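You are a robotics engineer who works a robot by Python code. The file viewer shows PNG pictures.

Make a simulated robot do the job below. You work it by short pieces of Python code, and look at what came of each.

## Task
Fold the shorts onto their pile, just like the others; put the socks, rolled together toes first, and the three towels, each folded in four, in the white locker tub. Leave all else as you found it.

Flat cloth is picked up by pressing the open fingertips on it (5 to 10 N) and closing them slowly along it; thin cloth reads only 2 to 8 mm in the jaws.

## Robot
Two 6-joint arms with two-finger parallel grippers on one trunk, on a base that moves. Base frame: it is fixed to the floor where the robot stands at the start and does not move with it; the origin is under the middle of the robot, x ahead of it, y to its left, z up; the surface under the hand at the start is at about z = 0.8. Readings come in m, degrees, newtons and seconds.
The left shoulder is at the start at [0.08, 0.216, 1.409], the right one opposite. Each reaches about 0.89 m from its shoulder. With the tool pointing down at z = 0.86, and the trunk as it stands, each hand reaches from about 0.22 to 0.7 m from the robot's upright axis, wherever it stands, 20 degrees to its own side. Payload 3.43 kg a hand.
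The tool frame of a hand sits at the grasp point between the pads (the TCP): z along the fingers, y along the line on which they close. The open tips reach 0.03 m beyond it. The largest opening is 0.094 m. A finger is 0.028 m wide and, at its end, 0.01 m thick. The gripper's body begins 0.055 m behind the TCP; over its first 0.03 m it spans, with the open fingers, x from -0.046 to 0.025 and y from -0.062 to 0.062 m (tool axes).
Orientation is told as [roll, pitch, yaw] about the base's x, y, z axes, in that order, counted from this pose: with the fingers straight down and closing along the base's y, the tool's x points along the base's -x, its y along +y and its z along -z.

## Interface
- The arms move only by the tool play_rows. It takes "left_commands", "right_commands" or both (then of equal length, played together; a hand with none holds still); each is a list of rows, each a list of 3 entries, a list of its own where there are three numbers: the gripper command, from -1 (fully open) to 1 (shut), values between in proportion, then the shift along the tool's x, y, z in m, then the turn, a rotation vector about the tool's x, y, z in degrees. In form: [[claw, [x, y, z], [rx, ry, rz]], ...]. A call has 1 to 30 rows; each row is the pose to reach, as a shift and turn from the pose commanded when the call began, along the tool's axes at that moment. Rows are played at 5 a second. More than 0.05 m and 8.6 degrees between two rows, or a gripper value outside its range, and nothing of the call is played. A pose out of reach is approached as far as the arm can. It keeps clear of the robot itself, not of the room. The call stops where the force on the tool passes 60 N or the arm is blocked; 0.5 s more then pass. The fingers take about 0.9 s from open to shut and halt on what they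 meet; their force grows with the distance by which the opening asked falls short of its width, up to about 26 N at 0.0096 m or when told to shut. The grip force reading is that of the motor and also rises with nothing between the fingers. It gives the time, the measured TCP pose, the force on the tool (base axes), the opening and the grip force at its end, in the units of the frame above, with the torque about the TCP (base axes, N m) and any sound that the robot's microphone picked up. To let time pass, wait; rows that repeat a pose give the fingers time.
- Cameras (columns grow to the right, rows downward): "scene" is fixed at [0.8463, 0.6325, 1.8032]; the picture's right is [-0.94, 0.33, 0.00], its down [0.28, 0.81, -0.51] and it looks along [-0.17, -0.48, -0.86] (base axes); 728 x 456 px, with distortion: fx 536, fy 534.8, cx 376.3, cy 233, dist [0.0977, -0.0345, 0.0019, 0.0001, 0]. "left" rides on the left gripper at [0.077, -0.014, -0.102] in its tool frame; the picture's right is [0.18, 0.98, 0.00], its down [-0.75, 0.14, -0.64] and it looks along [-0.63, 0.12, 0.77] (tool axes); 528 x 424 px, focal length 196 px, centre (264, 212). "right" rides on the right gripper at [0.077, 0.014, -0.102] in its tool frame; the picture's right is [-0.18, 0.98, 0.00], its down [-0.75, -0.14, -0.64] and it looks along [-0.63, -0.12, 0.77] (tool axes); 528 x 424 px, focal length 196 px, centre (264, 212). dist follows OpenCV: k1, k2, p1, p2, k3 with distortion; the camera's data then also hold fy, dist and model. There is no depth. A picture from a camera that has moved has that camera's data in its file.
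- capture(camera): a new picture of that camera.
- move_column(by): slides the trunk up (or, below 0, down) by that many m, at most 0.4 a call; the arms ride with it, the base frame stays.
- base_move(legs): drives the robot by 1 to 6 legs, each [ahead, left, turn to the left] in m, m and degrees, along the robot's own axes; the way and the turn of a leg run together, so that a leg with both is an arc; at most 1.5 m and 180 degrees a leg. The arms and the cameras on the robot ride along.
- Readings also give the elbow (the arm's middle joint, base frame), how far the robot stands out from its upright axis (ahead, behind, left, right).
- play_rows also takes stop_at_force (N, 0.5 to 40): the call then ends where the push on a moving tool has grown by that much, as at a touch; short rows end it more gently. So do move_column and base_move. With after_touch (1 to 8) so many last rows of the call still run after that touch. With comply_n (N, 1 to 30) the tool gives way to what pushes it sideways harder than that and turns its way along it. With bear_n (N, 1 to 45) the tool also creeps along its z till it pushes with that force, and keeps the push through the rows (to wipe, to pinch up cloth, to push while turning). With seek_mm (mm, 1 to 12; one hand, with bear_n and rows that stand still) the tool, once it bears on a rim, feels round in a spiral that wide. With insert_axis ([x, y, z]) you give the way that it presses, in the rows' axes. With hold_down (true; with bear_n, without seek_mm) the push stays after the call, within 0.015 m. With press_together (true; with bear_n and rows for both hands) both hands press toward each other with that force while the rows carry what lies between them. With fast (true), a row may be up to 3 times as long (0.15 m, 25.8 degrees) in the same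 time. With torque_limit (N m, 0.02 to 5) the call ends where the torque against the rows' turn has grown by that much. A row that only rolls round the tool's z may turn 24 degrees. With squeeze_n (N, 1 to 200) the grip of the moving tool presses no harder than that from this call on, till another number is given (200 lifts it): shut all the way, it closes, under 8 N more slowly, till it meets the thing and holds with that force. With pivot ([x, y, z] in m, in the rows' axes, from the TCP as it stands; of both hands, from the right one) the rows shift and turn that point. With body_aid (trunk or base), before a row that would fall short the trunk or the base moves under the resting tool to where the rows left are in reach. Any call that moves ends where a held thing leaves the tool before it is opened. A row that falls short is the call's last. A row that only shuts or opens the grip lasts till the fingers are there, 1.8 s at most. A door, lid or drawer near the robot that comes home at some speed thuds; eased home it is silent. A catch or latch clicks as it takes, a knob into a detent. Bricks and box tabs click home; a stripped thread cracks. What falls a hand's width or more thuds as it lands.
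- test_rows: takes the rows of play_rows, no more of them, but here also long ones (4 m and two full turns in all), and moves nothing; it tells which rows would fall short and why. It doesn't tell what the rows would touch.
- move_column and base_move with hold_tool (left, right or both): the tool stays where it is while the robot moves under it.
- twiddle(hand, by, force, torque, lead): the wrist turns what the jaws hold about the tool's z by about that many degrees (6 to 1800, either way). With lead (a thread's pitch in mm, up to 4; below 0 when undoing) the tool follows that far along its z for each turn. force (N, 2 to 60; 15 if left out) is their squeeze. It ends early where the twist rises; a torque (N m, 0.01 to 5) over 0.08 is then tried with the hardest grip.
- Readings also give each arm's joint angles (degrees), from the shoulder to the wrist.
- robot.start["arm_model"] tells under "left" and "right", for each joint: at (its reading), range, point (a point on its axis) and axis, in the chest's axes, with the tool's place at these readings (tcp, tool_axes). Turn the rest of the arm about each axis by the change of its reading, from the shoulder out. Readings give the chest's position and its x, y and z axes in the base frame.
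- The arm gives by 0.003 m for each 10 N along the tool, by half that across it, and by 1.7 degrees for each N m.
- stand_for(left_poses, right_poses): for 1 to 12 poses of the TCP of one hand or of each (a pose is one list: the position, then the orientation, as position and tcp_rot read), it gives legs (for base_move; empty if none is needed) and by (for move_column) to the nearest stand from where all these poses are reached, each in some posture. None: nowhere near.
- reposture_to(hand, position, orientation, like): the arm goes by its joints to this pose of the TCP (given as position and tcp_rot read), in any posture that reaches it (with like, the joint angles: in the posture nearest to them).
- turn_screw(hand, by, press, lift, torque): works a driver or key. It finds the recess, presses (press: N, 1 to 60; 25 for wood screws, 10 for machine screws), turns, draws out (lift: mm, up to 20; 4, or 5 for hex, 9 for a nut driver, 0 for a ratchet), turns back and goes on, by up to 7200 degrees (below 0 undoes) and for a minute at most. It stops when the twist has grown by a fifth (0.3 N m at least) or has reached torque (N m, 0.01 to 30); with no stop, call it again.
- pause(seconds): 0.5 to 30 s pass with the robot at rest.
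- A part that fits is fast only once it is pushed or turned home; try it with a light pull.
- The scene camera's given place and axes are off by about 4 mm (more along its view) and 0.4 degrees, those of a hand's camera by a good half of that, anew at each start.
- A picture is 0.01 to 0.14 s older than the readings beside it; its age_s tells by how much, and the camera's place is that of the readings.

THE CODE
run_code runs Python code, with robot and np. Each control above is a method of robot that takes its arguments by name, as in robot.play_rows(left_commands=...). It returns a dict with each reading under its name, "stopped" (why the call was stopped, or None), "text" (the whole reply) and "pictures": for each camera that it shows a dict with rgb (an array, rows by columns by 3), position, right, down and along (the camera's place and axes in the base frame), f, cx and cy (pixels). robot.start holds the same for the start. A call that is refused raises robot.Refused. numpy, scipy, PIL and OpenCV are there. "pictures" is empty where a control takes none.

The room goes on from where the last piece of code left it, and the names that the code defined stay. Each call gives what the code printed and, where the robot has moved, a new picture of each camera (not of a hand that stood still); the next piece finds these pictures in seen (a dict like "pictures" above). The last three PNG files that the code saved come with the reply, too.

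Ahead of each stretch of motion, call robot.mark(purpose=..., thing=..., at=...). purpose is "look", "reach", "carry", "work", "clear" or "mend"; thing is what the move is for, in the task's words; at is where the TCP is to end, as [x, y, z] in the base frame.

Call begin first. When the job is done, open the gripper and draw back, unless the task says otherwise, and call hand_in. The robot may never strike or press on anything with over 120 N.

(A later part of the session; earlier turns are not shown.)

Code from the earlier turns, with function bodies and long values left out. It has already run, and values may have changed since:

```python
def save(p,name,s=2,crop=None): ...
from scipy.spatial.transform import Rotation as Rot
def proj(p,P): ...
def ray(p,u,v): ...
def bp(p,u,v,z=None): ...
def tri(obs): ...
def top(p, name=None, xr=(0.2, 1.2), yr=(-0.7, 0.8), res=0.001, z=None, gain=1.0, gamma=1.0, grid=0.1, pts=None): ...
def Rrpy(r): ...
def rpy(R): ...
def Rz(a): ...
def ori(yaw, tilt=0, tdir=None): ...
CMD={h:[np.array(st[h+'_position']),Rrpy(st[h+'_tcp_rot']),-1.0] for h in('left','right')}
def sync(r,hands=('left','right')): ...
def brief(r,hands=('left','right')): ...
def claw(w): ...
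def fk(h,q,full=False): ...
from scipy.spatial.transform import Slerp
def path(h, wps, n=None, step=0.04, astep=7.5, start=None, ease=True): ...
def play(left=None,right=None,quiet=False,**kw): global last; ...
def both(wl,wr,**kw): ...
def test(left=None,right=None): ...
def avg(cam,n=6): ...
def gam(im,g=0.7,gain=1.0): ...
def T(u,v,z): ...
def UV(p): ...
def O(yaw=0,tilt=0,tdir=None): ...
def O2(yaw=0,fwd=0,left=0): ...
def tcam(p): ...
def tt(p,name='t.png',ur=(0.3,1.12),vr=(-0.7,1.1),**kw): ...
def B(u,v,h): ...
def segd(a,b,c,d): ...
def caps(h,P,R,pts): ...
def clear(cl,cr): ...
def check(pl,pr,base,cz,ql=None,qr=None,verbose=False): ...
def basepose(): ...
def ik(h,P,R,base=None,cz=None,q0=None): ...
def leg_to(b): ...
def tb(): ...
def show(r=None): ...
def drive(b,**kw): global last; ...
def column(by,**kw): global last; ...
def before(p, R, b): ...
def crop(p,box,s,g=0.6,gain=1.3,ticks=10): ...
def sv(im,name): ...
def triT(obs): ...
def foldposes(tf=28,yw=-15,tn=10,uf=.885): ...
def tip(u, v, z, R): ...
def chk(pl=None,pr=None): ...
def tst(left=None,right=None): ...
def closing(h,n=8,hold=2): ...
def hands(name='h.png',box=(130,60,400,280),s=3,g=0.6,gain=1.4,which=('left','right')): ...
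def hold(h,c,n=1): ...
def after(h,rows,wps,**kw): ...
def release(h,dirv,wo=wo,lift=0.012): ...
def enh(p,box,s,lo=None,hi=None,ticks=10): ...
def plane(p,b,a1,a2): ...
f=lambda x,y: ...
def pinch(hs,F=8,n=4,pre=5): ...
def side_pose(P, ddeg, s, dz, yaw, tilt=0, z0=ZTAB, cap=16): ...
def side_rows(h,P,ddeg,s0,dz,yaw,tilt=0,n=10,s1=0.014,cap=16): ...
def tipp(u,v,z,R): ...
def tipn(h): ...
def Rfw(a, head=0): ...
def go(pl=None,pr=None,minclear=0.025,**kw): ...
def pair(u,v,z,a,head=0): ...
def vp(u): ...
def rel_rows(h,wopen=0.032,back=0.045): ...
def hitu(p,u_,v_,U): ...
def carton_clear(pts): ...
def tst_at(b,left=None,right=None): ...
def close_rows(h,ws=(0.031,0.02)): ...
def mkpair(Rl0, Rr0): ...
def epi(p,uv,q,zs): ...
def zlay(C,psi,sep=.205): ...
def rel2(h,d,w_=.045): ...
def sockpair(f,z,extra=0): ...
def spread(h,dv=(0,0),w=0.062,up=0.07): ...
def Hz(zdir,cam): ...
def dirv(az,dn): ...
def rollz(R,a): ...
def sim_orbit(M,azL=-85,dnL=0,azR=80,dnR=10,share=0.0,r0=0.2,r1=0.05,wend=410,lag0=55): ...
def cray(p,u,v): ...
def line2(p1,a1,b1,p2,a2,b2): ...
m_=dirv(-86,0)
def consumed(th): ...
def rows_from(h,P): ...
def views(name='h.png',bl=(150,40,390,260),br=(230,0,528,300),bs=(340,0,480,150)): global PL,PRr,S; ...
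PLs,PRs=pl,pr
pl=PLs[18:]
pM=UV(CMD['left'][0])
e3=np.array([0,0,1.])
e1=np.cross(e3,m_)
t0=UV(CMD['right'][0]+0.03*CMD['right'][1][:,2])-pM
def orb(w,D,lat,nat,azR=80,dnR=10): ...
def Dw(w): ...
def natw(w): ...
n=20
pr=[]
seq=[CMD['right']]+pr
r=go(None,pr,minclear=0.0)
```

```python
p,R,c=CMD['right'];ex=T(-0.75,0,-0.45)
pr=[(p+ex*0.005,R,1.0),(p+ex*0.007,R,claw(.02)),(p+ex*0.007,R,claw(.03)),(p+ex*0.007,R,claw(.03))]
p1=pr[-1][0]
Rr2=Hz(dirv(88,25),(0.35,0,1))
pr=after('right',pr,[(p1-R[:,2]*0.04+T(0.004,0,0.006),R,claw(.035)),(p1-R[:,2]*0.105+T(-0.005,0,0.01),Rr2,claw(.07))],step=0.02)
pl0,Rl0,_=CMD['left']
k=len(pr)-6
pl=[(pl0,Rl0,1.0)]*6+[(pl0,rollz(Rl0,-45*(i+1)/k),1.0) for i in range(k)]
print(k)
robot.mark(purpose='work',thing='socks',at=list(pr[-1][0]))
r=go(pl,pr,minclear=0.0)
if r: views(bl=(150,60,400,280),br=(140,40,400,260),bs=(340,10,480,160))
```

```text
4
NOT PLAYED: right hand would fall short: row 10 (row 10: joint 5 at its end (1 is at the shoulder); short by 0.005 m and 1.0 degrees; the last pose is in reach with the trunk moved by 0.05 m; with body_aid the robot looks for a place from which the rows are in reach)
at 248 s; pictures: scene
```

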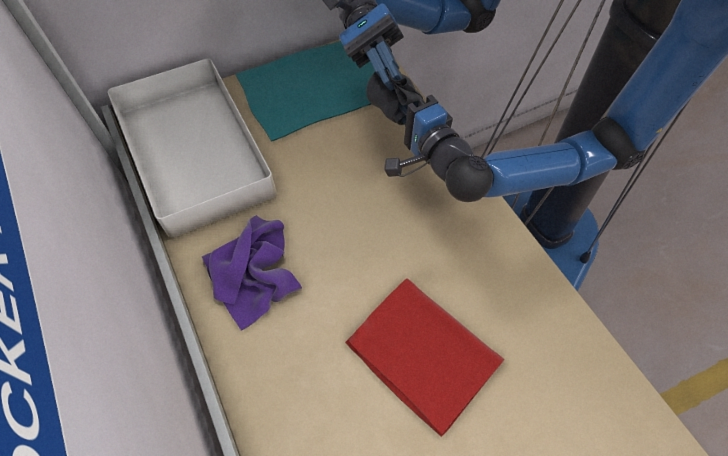

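```python
def xfer(Mt,dn,fw,back=70):
    m=dirv(-88,dn);RL=rollz(Hz(m,(0,0,1)),272-back);pL=tipp(*Mt,RL)
    up=np.array([0,0,1.]);up-=m*(up@m);up/=np.linalg.norm(up);fwd=np.cross(up,m)
    z=-(up*np.cos(np.radians(fw))-fwd*np.sin(np.radians(fw)));z=z-m*0.1;z/=np.linalg.norm(z)
    RR=Hz(z,-m);C=np.array(Mt)+m*0.0205
    return pL,RL,T(*C)+RR[:,2]*(-0.002),RR
for Mt in((0.58,-0.14,0.95),(0.60,-0.12,0.93),(0.6,-0.1,0.92)):
  for fw in(0,15,25):
    pL_,RL_,pR_,RR_=xfer(Mt,22,fw)
    print(Mt,fw,ik('left',pL_,RL_,q0=[0,0,0,100,70,-90,-120])[:2],ik('right',pR_,RR_,q0=[0,0,0,100,30,-90,100])[:2],ik('right',pR_-RR_[:,2]*0.08,RR_,q0=[0,0,0,100,30,-90,100])[:2])
```

```text
(0.58, -0.14, 0.95) 0 (array([  -7.8,    4.6,    0. ,   89.7,   67.1,  -82.4, -104.1]), 0.0) (array([  -6.7,    7.8,    0. ,  101.6,   28.7, -105.1,  103.1]), 0.0) (array([  -1.2,    9.8,    0. ,  111.1,   31.9, -115. ,  104.8]), 10.6)
(0.58, -0.14, 0.95) 15 (array([  -7.8,    4.6,    0. ,   89.7,   67.1,  -82.4, -104.1]), 0.0) (array([ -7.8,  -0.5,   0. , 110.3,  25.2, -90.4, 102.3]), 0.0) (array([  -1.7,   -0.2,    0. ,  123. ,   28. , -104.5,  103.2]), 0.0)
(0.58, -0.14, 0.95) 25 (array([  -7.8,    4.6,    0. ,   89.7,   67.1,  -82.4, -104.1]), 0.0) (array([ -9.2,  -6.1,   0. , 114.1,  22.6, -78.5, 102. ]), 0.0) (array([ -3. ,  -8.6,   0. , 128.6,  25.2, -91.7, 101.6]), 0.0)
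(0.6, -0.12, 0.93) 0 (array([  -4.6,    7.8,    0. ,   82.2,   67.9,  -83.7, -109.4]), 0.0) (array([  -9.1,   10.7,    0. ,   94.1,   28. , -100. ,  103. ]), 0.0) (array([  -4. ,   13.1,    0. ,  104.1,   30.3, -113.1,  104.9]), 0.0)
(0.6, -0.12, 0.93) 15 (array([  -4.6,    7.8,    0. ,   82.2,   67.9,  -83.7, -109.4]), 0.0) (array([-10.5,   2.4,   0. , 103.4,  24.3, -85.7, 102.9]), 0.0) (array([ -5. ,   1.6,   0. , 117. ,  26.5, -99.5, 103.8]), 0.0)
(0.6, -0.12, 0.93) 25 (array([  -4.6,    7.8,    0. ,   82.2,   67.9,  -83.7, -109.4]), 0.0) (array([-12.1,  -3. ,   0. , 107.2,  21.5, -74. , 103.2]), 0.0) (array([ -6.6,  -6.4,   0. , 122.6,  23.4, -87. , 103. ]), 0.0)
(0.6, -0.1, 0.92) 0 (array([  -1.7,    7.8,    0. ,   80.4,   68.1,  -85.6, -112.2]), 0.0) (array([-11.7,  11.1,   0. ,  91.8,  27.5, -97.1, 104.4]), 0.0) (array([  -6.7,   12.8,    0. ,  102.5,   29.6, -110.3,  106.2]), 0.0)
(0.6, -0.1, 0.92) 15 (array([  -1.7,    7.8,    0. ,   80.4,   68.1,  -85.6, -112.2]), 0.0) (array([-13.5,   2.8,   0. , 101.1,  23.4, -82.8, 104.8]), 0.0) (array([ -8.3,   1.4,   0. , 115.3,  25.2, -96.5, 105.6]), 0.0)
(0.6, -0.1, 0.92) 25 (array([  -1.7,    7.8,    0. ,   80.4,   68.1,  -85.6, -112.2]), 0.0) (array([-15.4,  -2.4,   0. , 104.9,  20. , -71.2, 105.6]), 0.0) (array([-10.4,  -6.5,   0. , 120.8,  21.6, -83.9, 105.4]), 0.0)
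at 248 s; pictures: none, as the robot has not moved
```

```python
p,R,c=CMD['right'];ex=T(-0.75,0,-0.45)
pr=[(p+ex*0.005,R,1.0),(p+ex*0.007,R,claw(.02)),(p+ex*0.007,R,claw(.03)),(p+ex*0.007,R,claw(.03))]
p1=pr[-1][0]
pr=after('right',pr,[(p1-R[:,2]*0.04+T(0.004,0,0.006),R,claw(.033)),(p1-R[:,2]*0.075+T(0.0,0,0.012),R,claw(.045))],step=0.018)
robot.mark(purpose='work',thing='socks',at=list(pr[-1][0]))
r=go(None,pr,minclear=0.0)
if r: views(bl=(150,60,400,280),br=(140,40,400,260),bs=(340,10,480,160))
```

```text
rows 9 ik err L/R 0.0 0.0 min clear 0.004 at 1
t 250.6 stopped: None base [0.1196, -0.0672, 7.8] chest [0.1205, -0.0673, 1.4088]
  right [0.6004, -0.1043, 1.1851] [-78.1, 60.2, -168.3] F [-1.1, 2.0, 2.2] open 0.0447 gf 0.1 q [13.8, 9.2, 0.0, 115.2, 89.2, -99.2, 153.3]
  > right joints allow a turn about the tool's z of: [10.0, -320.0]
  > stops so far: 1
base(table) [ 0.11  -0.084 -0.254] cz 1.4088 | left uvz [ 0.573  -0.0941  1.1117] open 0.0085 | right uvz [ 0.5792 -0.1894  1.1851] open 0.0447
at 253 s; pictures: scene, right, left, h.png
```

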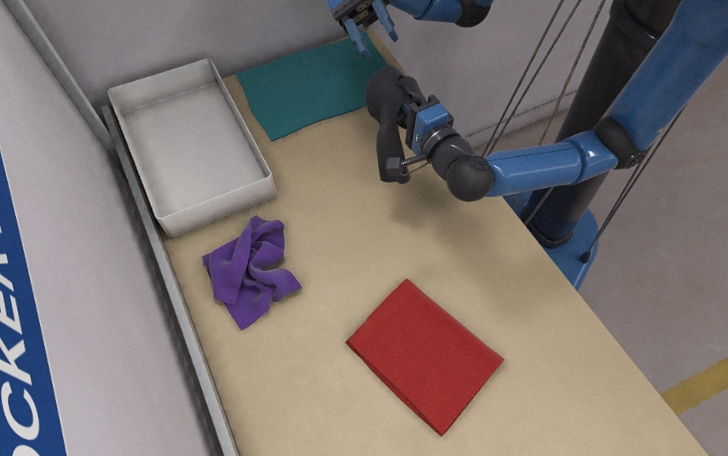

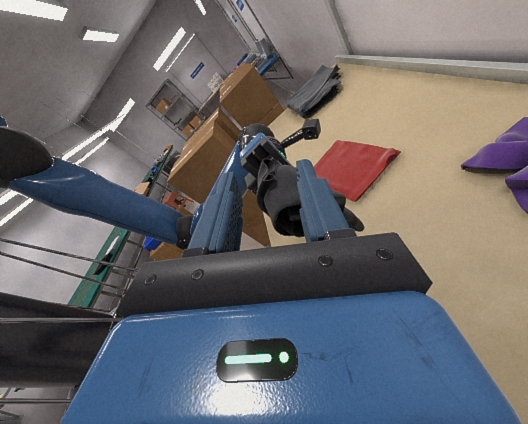

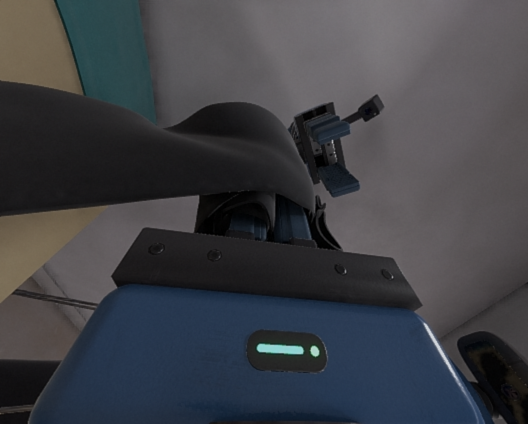

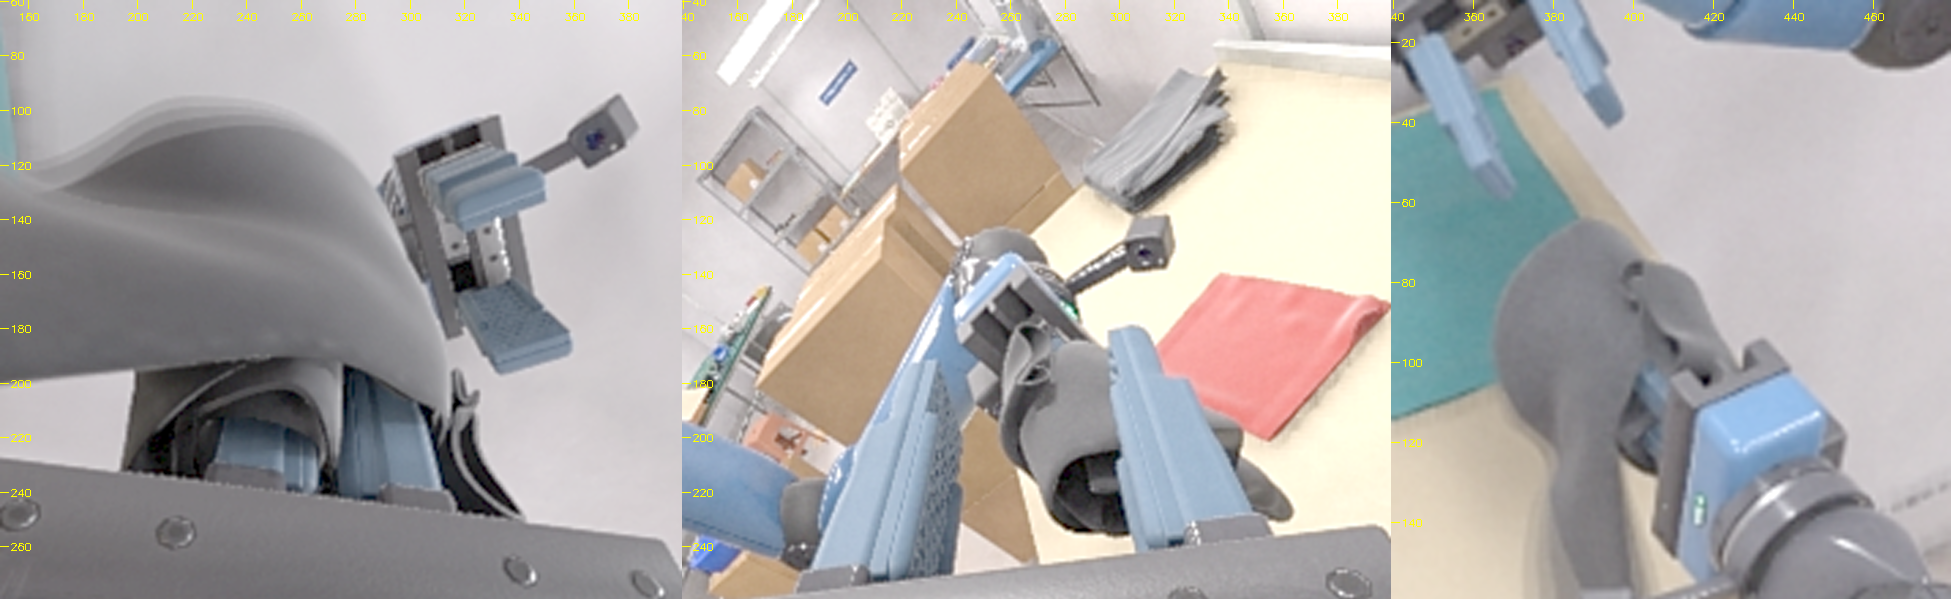

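```python
avg('scene',10);S=avg('scene',6);PL=avg('left',6);PRr=avg('right',6)
sv(np.hstack([crop(S,(350,55,450,195),6,.5,1.5,10),crop(PRr,(240,130,380,270),6,.5,1.5,10)]),'h.png')
sv(crop(PL,(0,60,400,280),4,.5,1.5,20),'s.png')
```

```text
at 253 s; pictures: h.png, s.png
```

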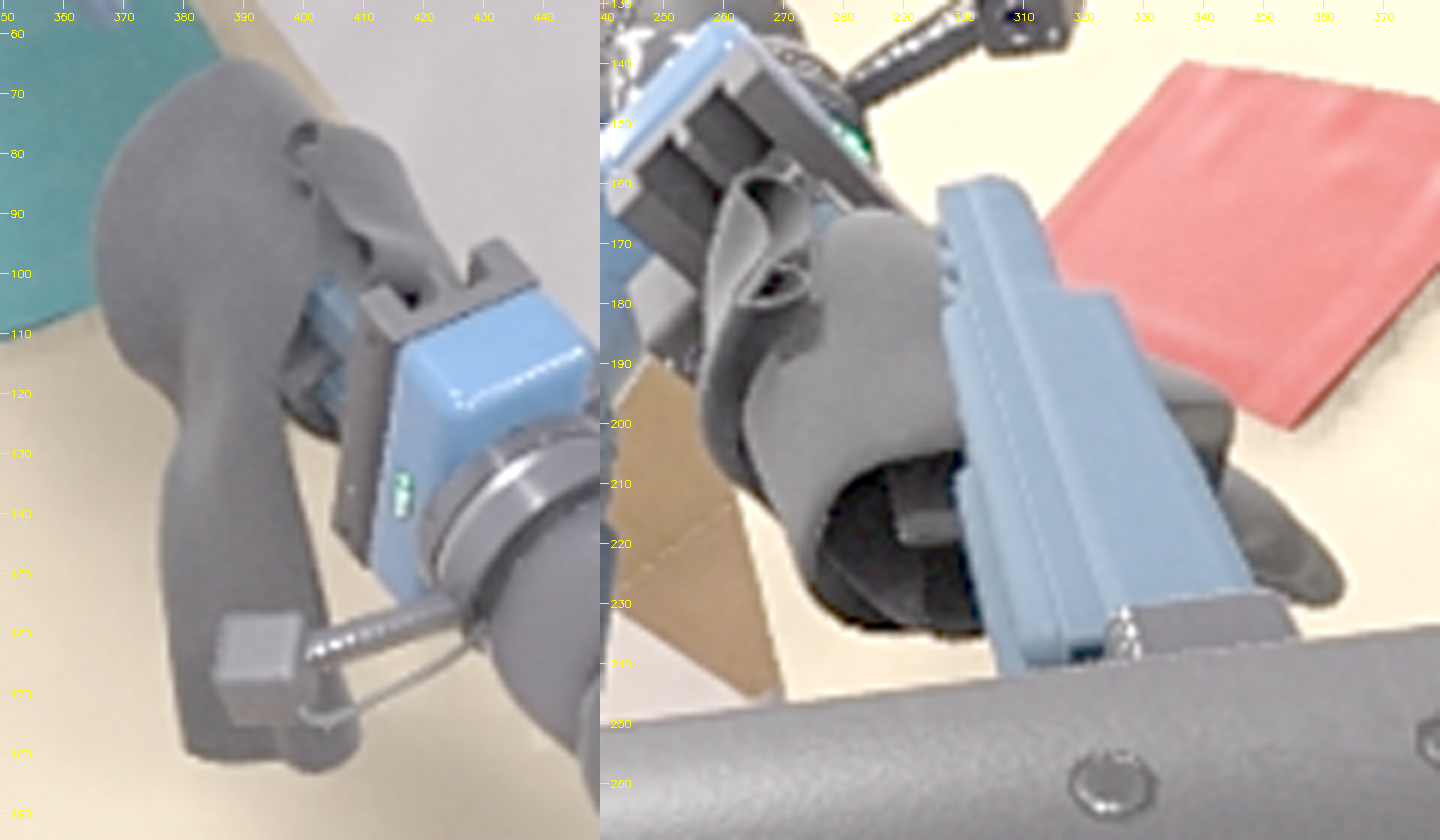

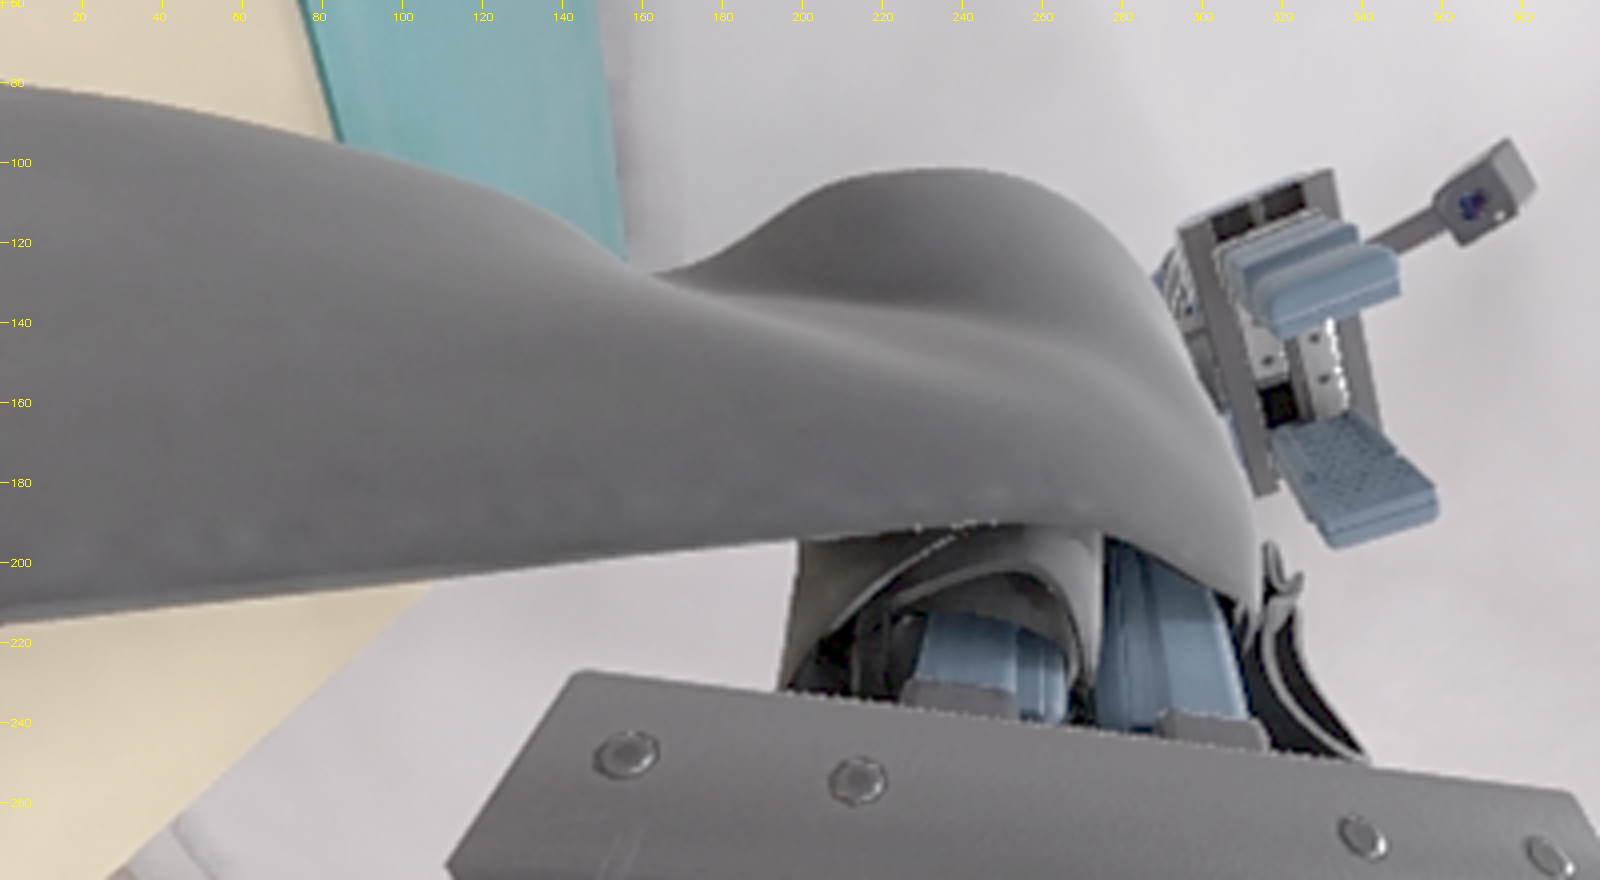

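```python
print(triT([(S,381,179),(PRr,362,227)]))
print(triT([(S,403,182),(PRr,362,227)]))
for zz in(0.94,0.96,0.98,1.0):
    print(zz,[UV(bp(S,*x,zz)).round(3) for x in((381,179),(395,180),(403,182.5),(409,177))])
for x in((20,213),(100,204),(20,82),(100,98)):
    d=cray(PL,*x);o=UV(PL['position'])
    print(x,[(o+d*(uu-o[0])/d[0]).round(3) for uu in(0.60,0.61,0.62)])
print('instep', [triT([(S,*a),(PL,*b)]) for a in((399,135),(401,145),(403,155)) for b in((100,204),(20,213))])
print(pM,m_)
```

```text
(array([ 0.6211, -0.0685,  0.9287]), [0.0014, 0.0014])
(array([ 0.6019, -0.0522,  0.9175]), [0.0221, 0.0221])
0.94 [array([ 0.624, -0.061,  0.94 ]), array([ 0.6  , -0.046,  0.94 ]), array([ 0.589, -0.033,  0.94 ]), array([ 0.572, -0.039,  0.94 ])]
0.96 [array([ 0.631, -0.048,  0.96 ]), array([ 0.608, -0.033,  0.96 ]), array([ 0.597, -0.021,  0.96 ]), array([ 0.58 , -0.027,  0.96 ])]
0.98 [array([ 0.638, -0.035,  0.98 ]), array([ 0.615, -0.02 ,  0.98 ]), array([ 0.605, -0.008,  0.98 ]), array([ 0.588, -0.014,  0.98 ])]
1.0 [array([ 0.645, -0.022,  1.   ]), array([ 0.623, -0.008,  1.   ]), array([0.613, 0.004, 1.   ]), array([ 0.597, -0.002,  1.   ])]
(20, 213) [array([ 0.6  , -0.034,  1.036]), array([ 0.61 , -0.023,  1.051]), array([ 0.62 , -0.012,  1.066])]
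(100, 204) [array([ 0.6  , -0.042,  1.053]), array([ 0.61 , -0.029,  1.064]), array([ 0.62 , -0.016,  1.075])]
(20, 82) [array([ 0.6  , -0.22 ,  0.869]), array([ 0.61 , -0.165,  0.923]), array([ 0.62 , -0.111,  0.977])]
(100, 98) [array([ 0.6  , -0.203,  0.952]), array([ 0.61 , -0.153,  0.987]), array([ 0.62 , -0.102,  1.021])]
instep [(array([ 0.5715, -0.0823,  1.0198]), [0.0029, 0.0029]), (array([ 0.575 , -0.0715,  1.0111]), [0.016, 0.016]), (array([ 0.5963, -0.0422,  1.0499]), [0.0027, 0.0027]), (array([ 0.5761, -0.0649,  1.0041]), [0.0065, 0.0065]), (array([ 0.6199, -0.0043,  1.0789]), [0.0077, 0.0077]), (array([ 0.589 , -0.0429,  1.0187]), [0.0027, 0.0027])]
[ 0.57290731 -0.09507308  1.115     ] [ 0.06975647 -0.99756405 -0.        ]
at 253 s; pictures: none, as the robot has not moved
```

```python
RRg=Hz(dirv(98,6),(0,0,-1));G=np.array([0.608,-0.047,0.963])
p0,R0_,c0=CMD['right'];pg=tipp(*G,RRg)-RRg[:,2]*0.075
Rup=rollz(RRg,235);print(np.degrees(Rot.from_matrix(R0_.T@Rup).as_rotvec()))
n=17;sl=Slerp([0,1],Rot.from_matrix([R0_,Rup]))
P=path('right',[(T(0.605,-0.24,1.15),None,claw(.06)),(T(0.625,-0.225,1.04),None,claw(.07)),(pg,None,claw(.07))],n=n)
pr=[]
for i,x in enumerate(P):
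    s=(i+1)/n;e=0.7*s+0.3*(0.5-0.5*np.cos(np.pi*s));pr.append((x[0],rollz(sl(e).as_matrix(),-235*e),x[2]))
robot.mark(purpose='mend',thing='socks',at=list(pg))
t=tst(None,pr);print(t[:300]);o=chk(None,pr)
if 'every row' in t and o[:,2].min()>0.0:
    play(None,pr,fast=True);show();views(bl=(0,60,400,280),br=(140,40,400,260),bs=(340,60,480,210))
```

```text
[ 11.15551251 -10.07099594  24.13475367]
every row is in reach
rows 17 ik err L/R 0.0 0.0 min clear 0.044 at 0
t 256.8 stopped: None base [0.1196, -0.0671, 7.8] chest [0.1206, -0.067, 1.4088]
  right [0.6379, -0.0591, 0.9714] [1.9, -84.2, 104.7] F [-0.9, 0.4, 2.2] open 0.0702 gf 0.0 q [6.2, 20.2, 0.0, 60.3, 81.6, -103.6, -101.1]
  > right joints allow a turn about the tool's z of: [270.0, -70.0]
  > stops so far: 1
base(table) [ 0.11  -0.084 -0.254] cz 1.4088 | left uvz [ 0.5731 -0.0938  1.1116] open 0.0085 | right uvz [ 0.6228 -0.15    0.9714] open 0.0702
at 257 s; pictures: scene, right
```

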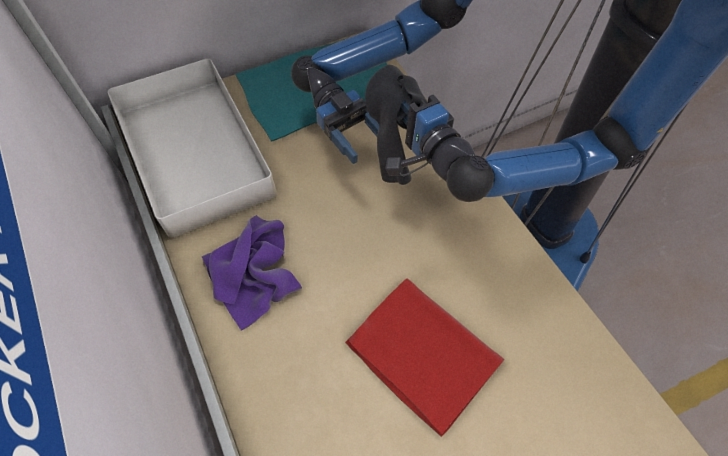

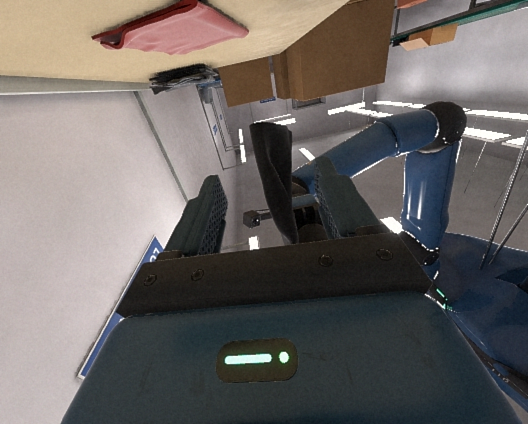

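```python
S=avg('scene',6);PRr=avg('right',6)
sv(np.hstack([crop(S,(350,110,430,195),9.4,.5,1.5,10)[:798],crop(PRr,(220,105,320,245),5.7,.45,1.6,10)[:798]]),'h2.png')
pR,RRc,_=CMD['right']
for a,b in(((381,179),(251,124)),((404,182),(286,125)),((409,177),(291,135))):
    X,e=triT([(S,*a),(PRr,*b)]);print(X,e,(RRc.T@(T(*X)-pR)).round(3))
```

```text
[ 0.6197 -0.0649  0.935 ] [0.0021, 0.0021] [ 0.03  -0.009  0.089]
[ 0.5838 -0.032   0.947 ] [0.0054, 0.0054] [0.014 0.022 0.125]
[ 0.5768 -0.0287  0.9605] [0.0033, 0.0033] [0.    0.028 0.128]
at 257 s; pictures: h2.png
```

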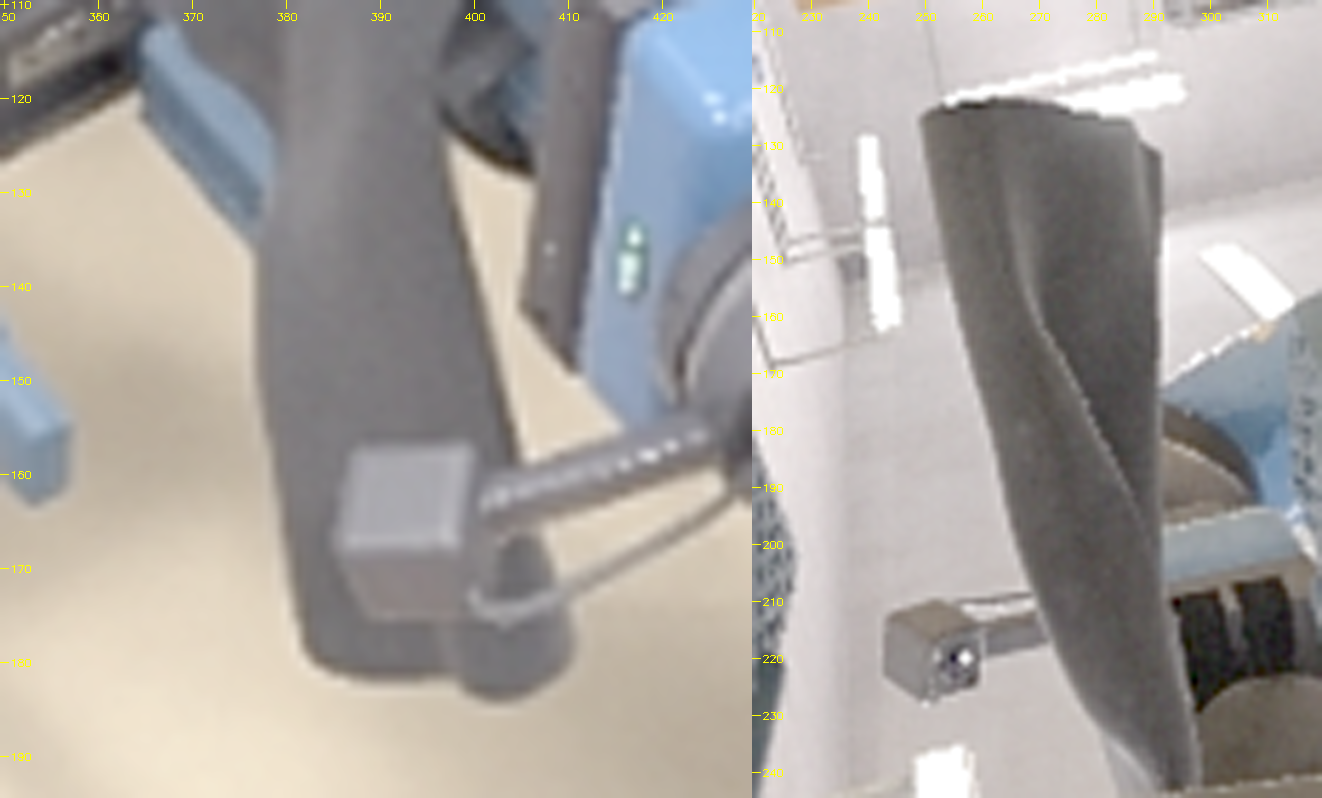

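```python
pg=pR+RRc@np.array([0.003,0.006,0.092])
pr=path('right',[(pg,RRc,claw(.06))],step=0.025)+[(pg,RRc,claw(x)) for x in(.04,.022)]+[(pg,RRc,1.0)]
robot.mark(purpose='mend',thing='socks',at=list(pg))
r=go(None,pr,squeeze_n=12)
pL0,RLa,_=CMD['left'];pM0=UV(pL0)
t0=UV(pg+0.03*RRc[:,2])-pM0;w0=np.degrees(np.arctan2(t0@e1,t0@e3))%360;D0=np.hypot(t0@e1,t0@e3);l0=t0@m_
print(w0,D0,l0)
n=34;pl=[];pr=[];BK=82;WE=365+BK
for i in range(1,n+1):
    s=i/n;e=0.85*s+0.15*(0.5-0.5*np.cos(np.pi*s));k=min(1,s/0.25);k=0.5-0.5*np.cos(np.pi*k)
    w=w0+(WE-w0)*e;b=BK*np.clip((e-0.15)/0.85,0,1);wr=w-b
    D=(Dw(wr)-0.005*e)*k+(1-k)*(Dw(wr)+D0-Dw(w0))
    lat=(1-k)*l0+k*(-0.022+0.008*e)
    pM=pM0+np.array([0,0,-0.09*(0.5-0.5*np.cos(np.pi*np.clip((s-0.15)/0.85,0,1)))])
    pl.append((T(*pM),rollz(RLa,-b),1.0))
    pr.append(orb(w,D,lat,180+245*e,98+(82-98)*min(1,s/0.4),6))
seq=[CMD['right']]+pr
print(max(np.degrees(Rot.from_matrix(a[1].T@b[1]).magnitude()) for a,b in zip(seq,seq[1:])),max(np.linalg.norm(a[0]-b[0]) for a,b in zip(seq,seq[1:])),D)
print(tst(pl,pr));o=chk(pl,pr)
PLs,PRs=pl,pr
views('h3.png',bl=(0,60,400,280),br=(140,40,400,260),bs=(340,60,480,210))
```

```text
rows 7 ik err L/R 0.0 0.0 min clear 0.072 at 3
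t 261.1 stopped: None base [0.1196, -0.0671, 7.8] chest [0.1205, -0.067, 1.4088]
  right [0.6058, 0.0265, 0.9592] [0.2, -84.3, 106.1] F [-1.1, 0.2, 1.9] open 0.0073 gf 8.4 q [-5.0, 16.5, 0.0, 63.4, 83.8, -92.2, -100.4]
  > right joints allow a turn about the tool's z of: [270.0, -70.0]
  > stops so far: 1
base(table) [ 0.11  -0.084 -0.254] cz 1.4088 | left uvz [ 0.5731 -0.0938  1.1116] open 0.0085 | right uvz [ 0.6033 -0.0607  0.9592] open 0.0073
168.73729660278624 0.1598387234370647 -0.061642359862957345
8.038041946193175 0.021654183936952166 0.06237500000000001
every row is in reach
rows 34 ik err L/R 0.0 0.0 min clear -0.003 at 33
at 262 s; pictures: scene, right
```

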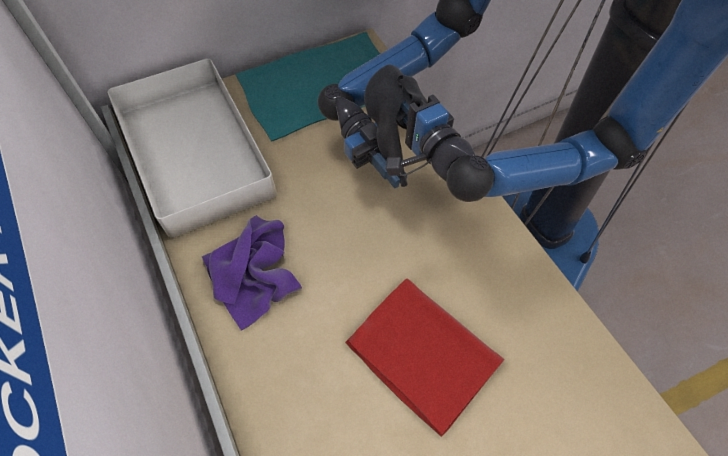

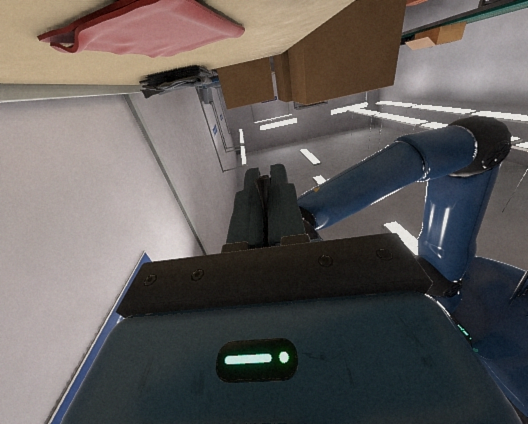

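```python
pl=[];pr=[]
for i in range(1,n+1):
    s=i/n;e=0.85*s+0.15*(0.5-0.5*np.cos(np.pi*s));k=min(1,s/0.25);k=0.5-0.5*np.cos(np.pi*k)
    w=w0+(WE-w0)*e;b=BK*np.clip((e-0.15)/0.85,0,1);wr=w-b
    D=(Dw(wr)-0.005*e)*k+(1-k)*(Dw(wr)+D0-Dw(w0))
    lat=(1-k)*l0+k*(-0.024+0.014*e)
    pM=pM0+np.array([0,0,-0.09*(0.5-0.5*np.cos(np.pi*np.clip((s-0.15)/0.85,0,1)))])
    pl.append((T(*pM),rollz(RLa,-b),1.0))
    pr.append(orb(w,D,lat,180+245*e,np.interp(w,[w0,270,360,WE],[98,86,92,101]),np.interp(w,[w0,270,360,WE],[6,4,10,6])))
seq=[CMD['right']]+pr
print(max(np.degrees(Rot.from_matrix(a[1].T@b[1]).magnitude()) for a,b in zip(seq,seq[1:])))
robot.mark(purpose='mend',thing='socks',at=list(pr[-1][0]))
r=go(pl,pr,minclear=0.0)
if r: views(bl=(150,60,400,280),br=(140,40,400,260),bs=(340,50,480,200))
```

```text
7.820726171248892
rows 34 ik err L/R 0.0 0.0 min clear 0.014 at 33
t 269.8 stopped: None base [0.1196, -0.0671, 7.8] chest [0.1206, -0.067, 1.4088]
  left [0.5832, -0.0104, 1.0201] [89.6, -80.1, -166.8] F [6.8, 1.1, -5.8] open 0.0083 gf 19.4 q [-3.1, 2.2, 0.0, 89.5, 89.7, -82.1, -98.2]
  right [0.6484, -0.0166, 1.0308] [-83.9, 23.8, -158.3] F [-8.6, 1.5, 7.1] open 0.0078 gf 13.0 q [0.9, 22.4, 0.0, 67.7, 84.3, -102.1, 154.9]
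  > left joints allow a turn about the tool's z of: [70.0, -270.0]
  > right joints allow a turn about the tool's z of: [10.0, -320.0]
  > stops so far: 1
base(table) [ 0.11  -0.084 -0.254] cz 1.4088 | left uvz [ 0.5757 -0.094   1.0201] open 0.0083 | right uvz [ 0.6393 -0.1095  1.0308] open 0.0078
at 270 s; pictures: scene, right, left, h.png
```

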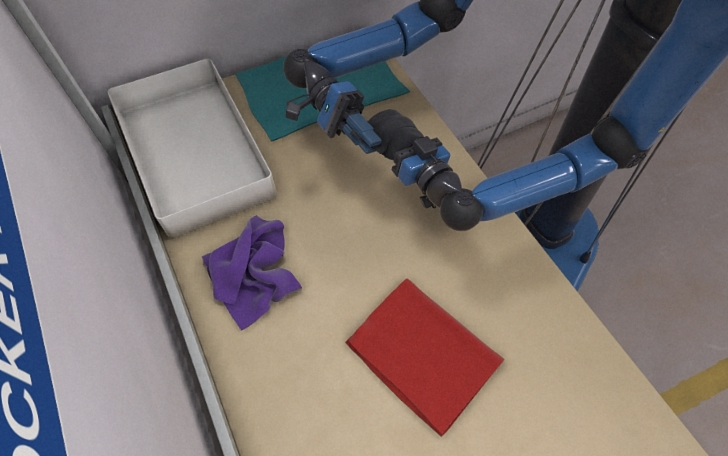

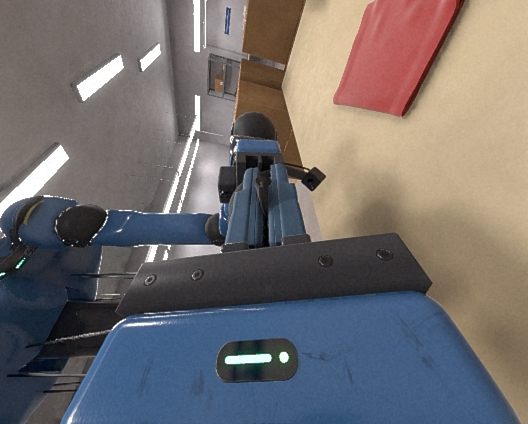

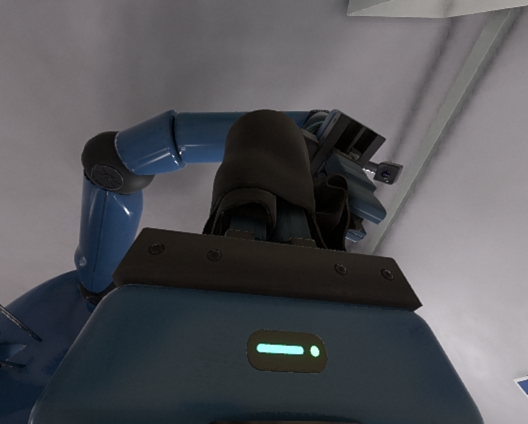

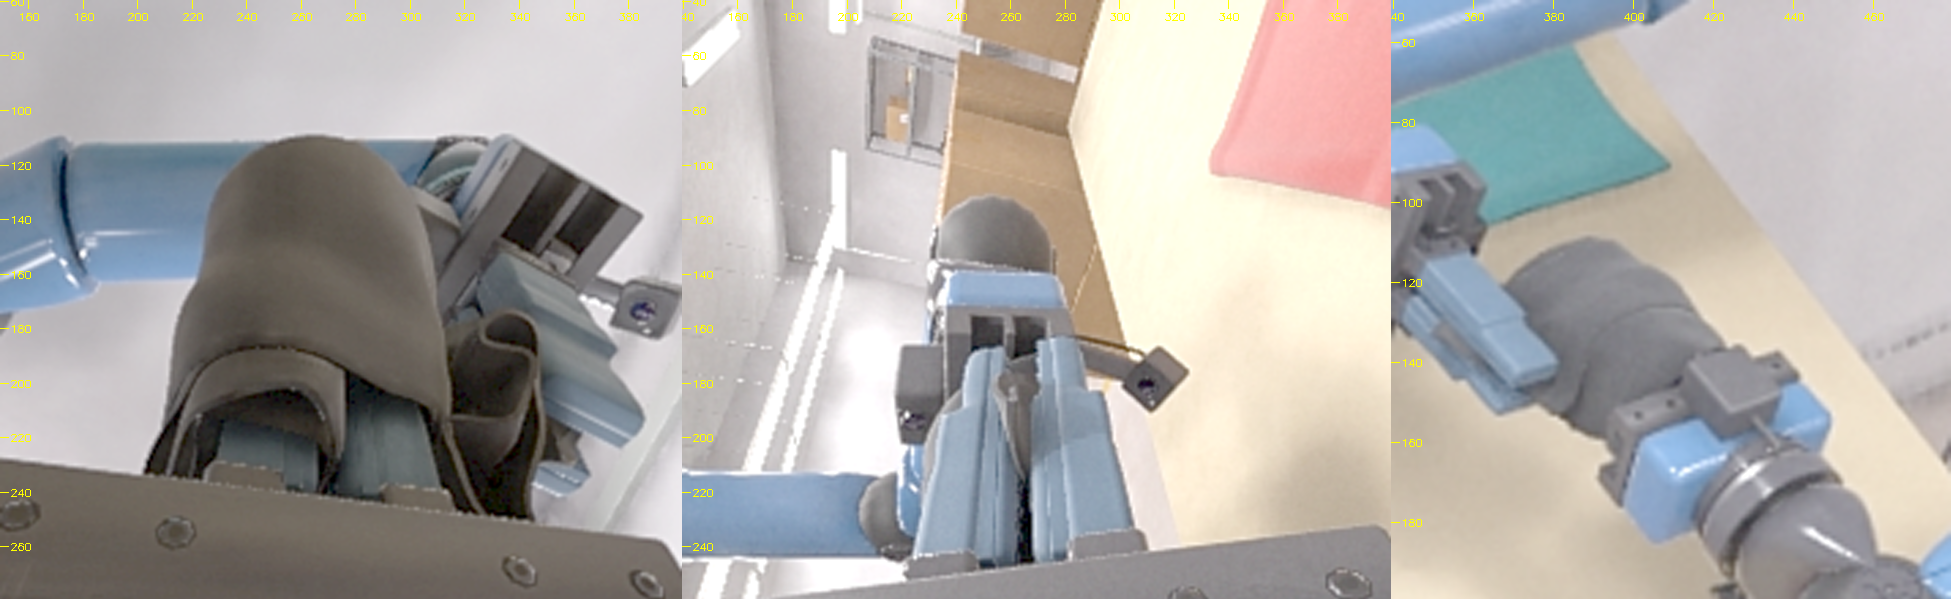

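```python
p,R,c=CMD['right'];ex=T(-0.77,0,0.63)
pr=[(p+ex*0.005,R,1.0),(p+ex*0.006,R,claw(.02)),(p+ex*0.006,R,claw(.028)),(p+ex*0.006,R,claw(.028))]
p1=pr[-1][0]
Mt=(0.585,-0.13,0.955)
pLx,RLx,pRx,RRx=xfer(Mt,20,14,back=100)
Rm=Slerp([0,1],Rot.from_matrix([R,RRx]))(0.3).as_matrix()
pr=after('right',pr,[(p1-R[:,2]*0.045+T(0.004,0,0),R,claw(.032)),(p1-R[:,2]*0.085+T(-0.015,0,0.02),Rm,claw(.06)),(pRx-RRx[:,2]*0.085,RRx,-1)],step=0.02,astep=6)
k=len(pr)-7
pl=hold('left',1.0,7)+path('left',[(pLx,RLx,1.0)],n=k)
robot.mark(purpose='reach',thing='socks',at=list(pr[-1][0]))
r=go(pl,pr,minclear=0.0)
if r: views(bl=(150,60,400,280),br=(140,40,400,260),bs=(340,50,480,200))
```

```text
NOT PLAYED: right hand would fall short: row 12, 13, 14, 15, 16, 17, 18 (row 12: joint 5 at its end (1 is at the shoulder); short by 0.005 m and 7.0 degrees; another posture of the arm reaches the last pose; with body_aid the robot looks for a place from which the rows are in reach)
at 270 s; pictures: scene
```

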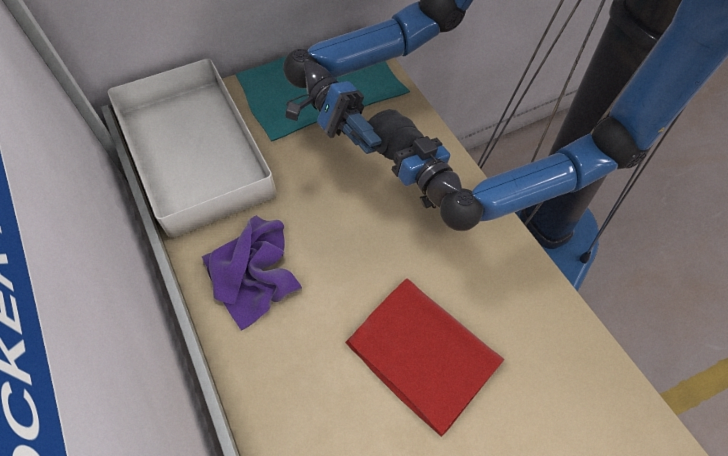

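```python
pr=[(p+ex*0.005,R,1.0),(p+ex*0.006,R,claw(.02)),(p+ex*0.006,R,claw(.028)),(p+ex*0.006,R,claw(.028))]
Rm0=Hz(dirv(96,7),UV(R[:,0]));Rm=Hz(dirv(80,22),(0.6,0,1))
pr=after('right',pr,[(p1-R[:,2]*0.045+T(0.004,0,0),Rm0,claw(.032)),(p1-R[:,2]*0.085+T(-0.02,0,0.015),Rm,claw(.06)),(pRx-RRx[:,2]*0.085,RRx,-1)],step=0.02,astep=6.5)
k=len(pr)-7
pl=hold('left',1.0,7)+path('left',[(pLx,RLx,1.0)],n=k)
robot.mark(purpose='reach',thing='socks',at=list(pr[-1][0]))
r=go(pl,pr,minclear=0.0)
if r: views(bl=(150,60,400,280),br=(140,40,400,260),bs=(340,70,480,220))
```

```text
rows 22 ik err L/R 0.0 0.0 min clear 0.01 at 0
t 275.6 stopped: None base [0.1196, -0.0671, 7.8] chest [0.1202, -0.067, 1.4088]
  left [0.5927, -0.0156, 0.9625] [-20.5, -68.5, -57.8] F [-0.6, 1.4, 0.9] open 0.0085 gf 20.0 q [-5.6, 5.3, 0.0, 88.0, 69.4, -83.8, -76.3]
  right [0.587, -0.104, 1.0214] [14.4, 25.9, -78.1] F [0.5, 1.3, 1.2] open 0.0916 gf 0.1 q [-4.1, 2.3, 0.0, 122.7, 26.2, -107.1, 105.4]
  > left joints allow a turn about the tool's z of: [90.0, -240.0]
  > right joints allow a turn about the tool's z of: [60.0, -270.0]
  > stops so far: 1
base(table) [ 0.109 -0.084 -0.254] cz 1.4088 | left uvz [ 0.5843 -0.1005  0.9625] open 0.0085 | right uvz [ 0.566  -0.1872  1.0214] open 0.0916
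at 276 s; pictures: scene, right, left, h.png
```

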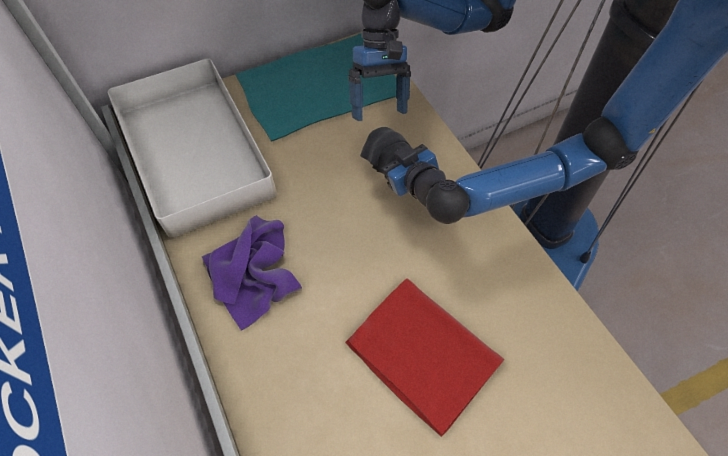

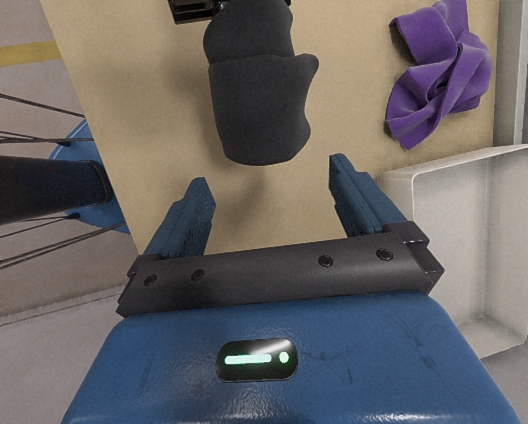

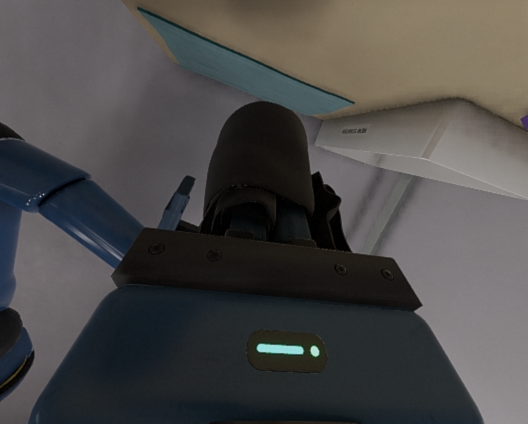

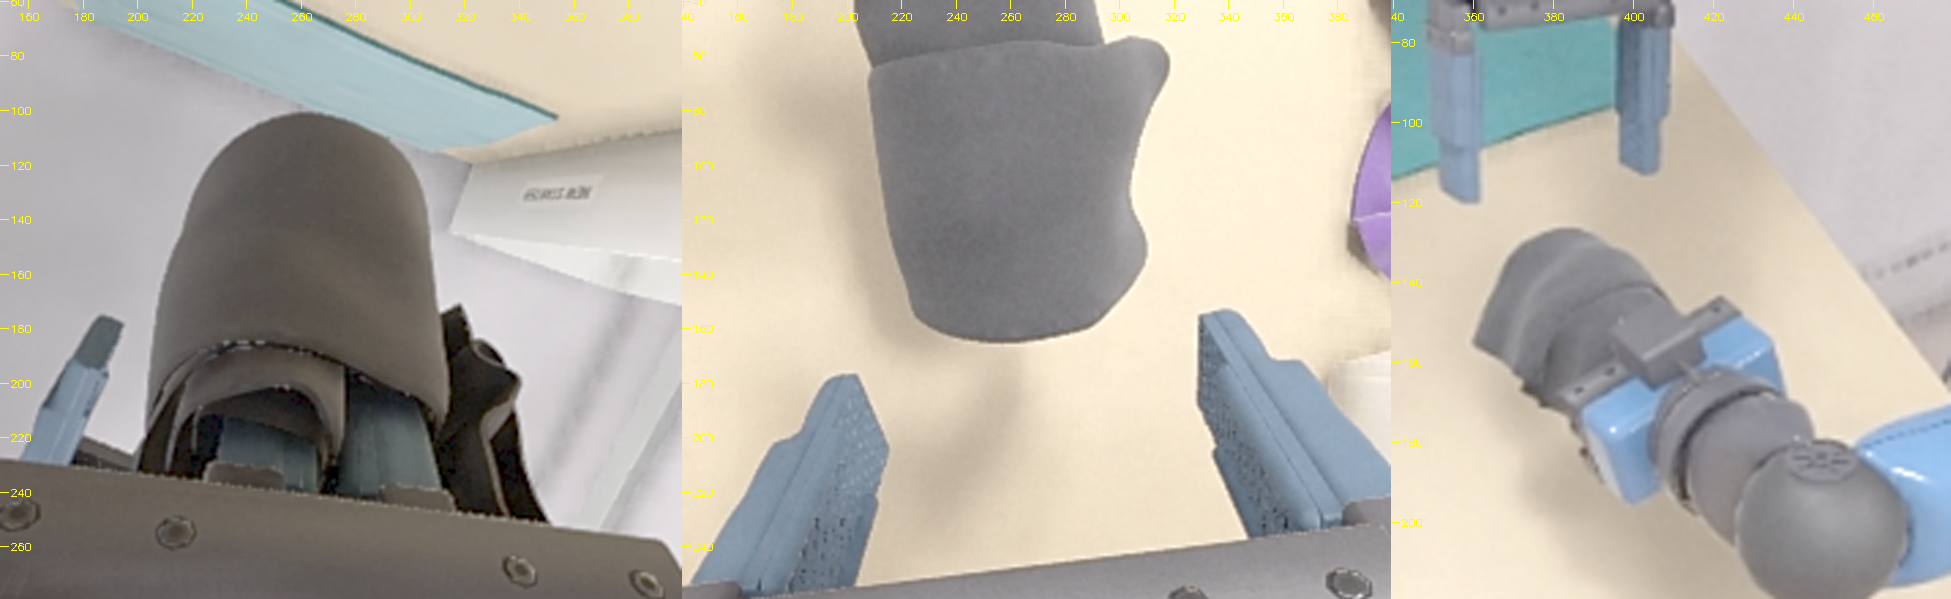

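```python
pRc,RRc,_=CMD['right']
for px in((310,130),(318,62),(215,120),(260,164)):
    d=RRc.T@T(*cray(PRr,*px));o=RRc.T@(np.array(PRr['position'])-pRc)
    print(px,[(o+d*(zz-o[2])/d[2]).round(3) for zz in(0.07,0.087,0.10)])
pg=pRx+RRx[:,1]*0.003*np.sign(UV(RRx[:,1])[0])+RRx[:,2]*0.004
pr=path('right',[(pg,RRx,-1)],step=0.022)
pr+=[(pg-RRx[:,1]*0.003*np.sign(UV(RRx[:,1])[0])*f,RRx,claw(x)) for f,x in((.5,.075),(1,.058),(1,.044))]+[(pRx+RRx[:,2]*0.004,RRx,1.0)]
robot.mark(purpose='reach',thing='socks',at=list(pg))
r=go(None,pr,minclear=-0.05,squeeze_n=8)
if r: views(bl=(150,60,400,280),br=(140,0,400,260),bs=(340,70,480,220))
```

```text
(310, 130) [array([0.016, 0.042, 0.07 ]), array([0.01 , 0.045, 0.087]), array([0.006, 0.047, 0.1  ])]
(318, 62) [array([0.061, 0.049, 0.07 ]), array([0.059, 0.053, 0.087]), array([0.058, 0.055, 0.1  ])]
(215, 120) [array([ 0.038, -0.033,  0.07 ]), array([ 0.034, -0.038,  0.087]), array([ 0.032, -0.042,  0.1  ])]
(260, 164) [array([-0.006, -0.005,  0.07 ]), array([-0.014, -0.007,  0.087]), array([-0.021, -0.008,  0.1  ])]
rows 9 ik err L/R 0.0 0.0 min clear -0.02 at 5
t 283.5 stopped: None base [0.1196, -0.0671, 7.8] chest [0.1206, -0.067, 1.4088]
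  right [0.602, -0.0636, 0.9433] [14.6, 25.5, -77.9] F [0.4, -2.6, 0.8] open 0.0204 gf 5.7 q [-10.2, 1.5, 0.0, 108.7, 22.7, -91.4, 103.8]
  > right joints allow a turn about the tool's z of: [60.0, -270.0]
  > stops so far: 1
base(table) [ 0.11  -0.084 -0.254] cz 1.4088 | left uvz [ 0.5845 -0.0993  0.9623] open 0.0083 | right uvz [ 0.5866 -0.1493  0.9433] open 0.0204
at 284 s; pictures: scene, right, h.png
```

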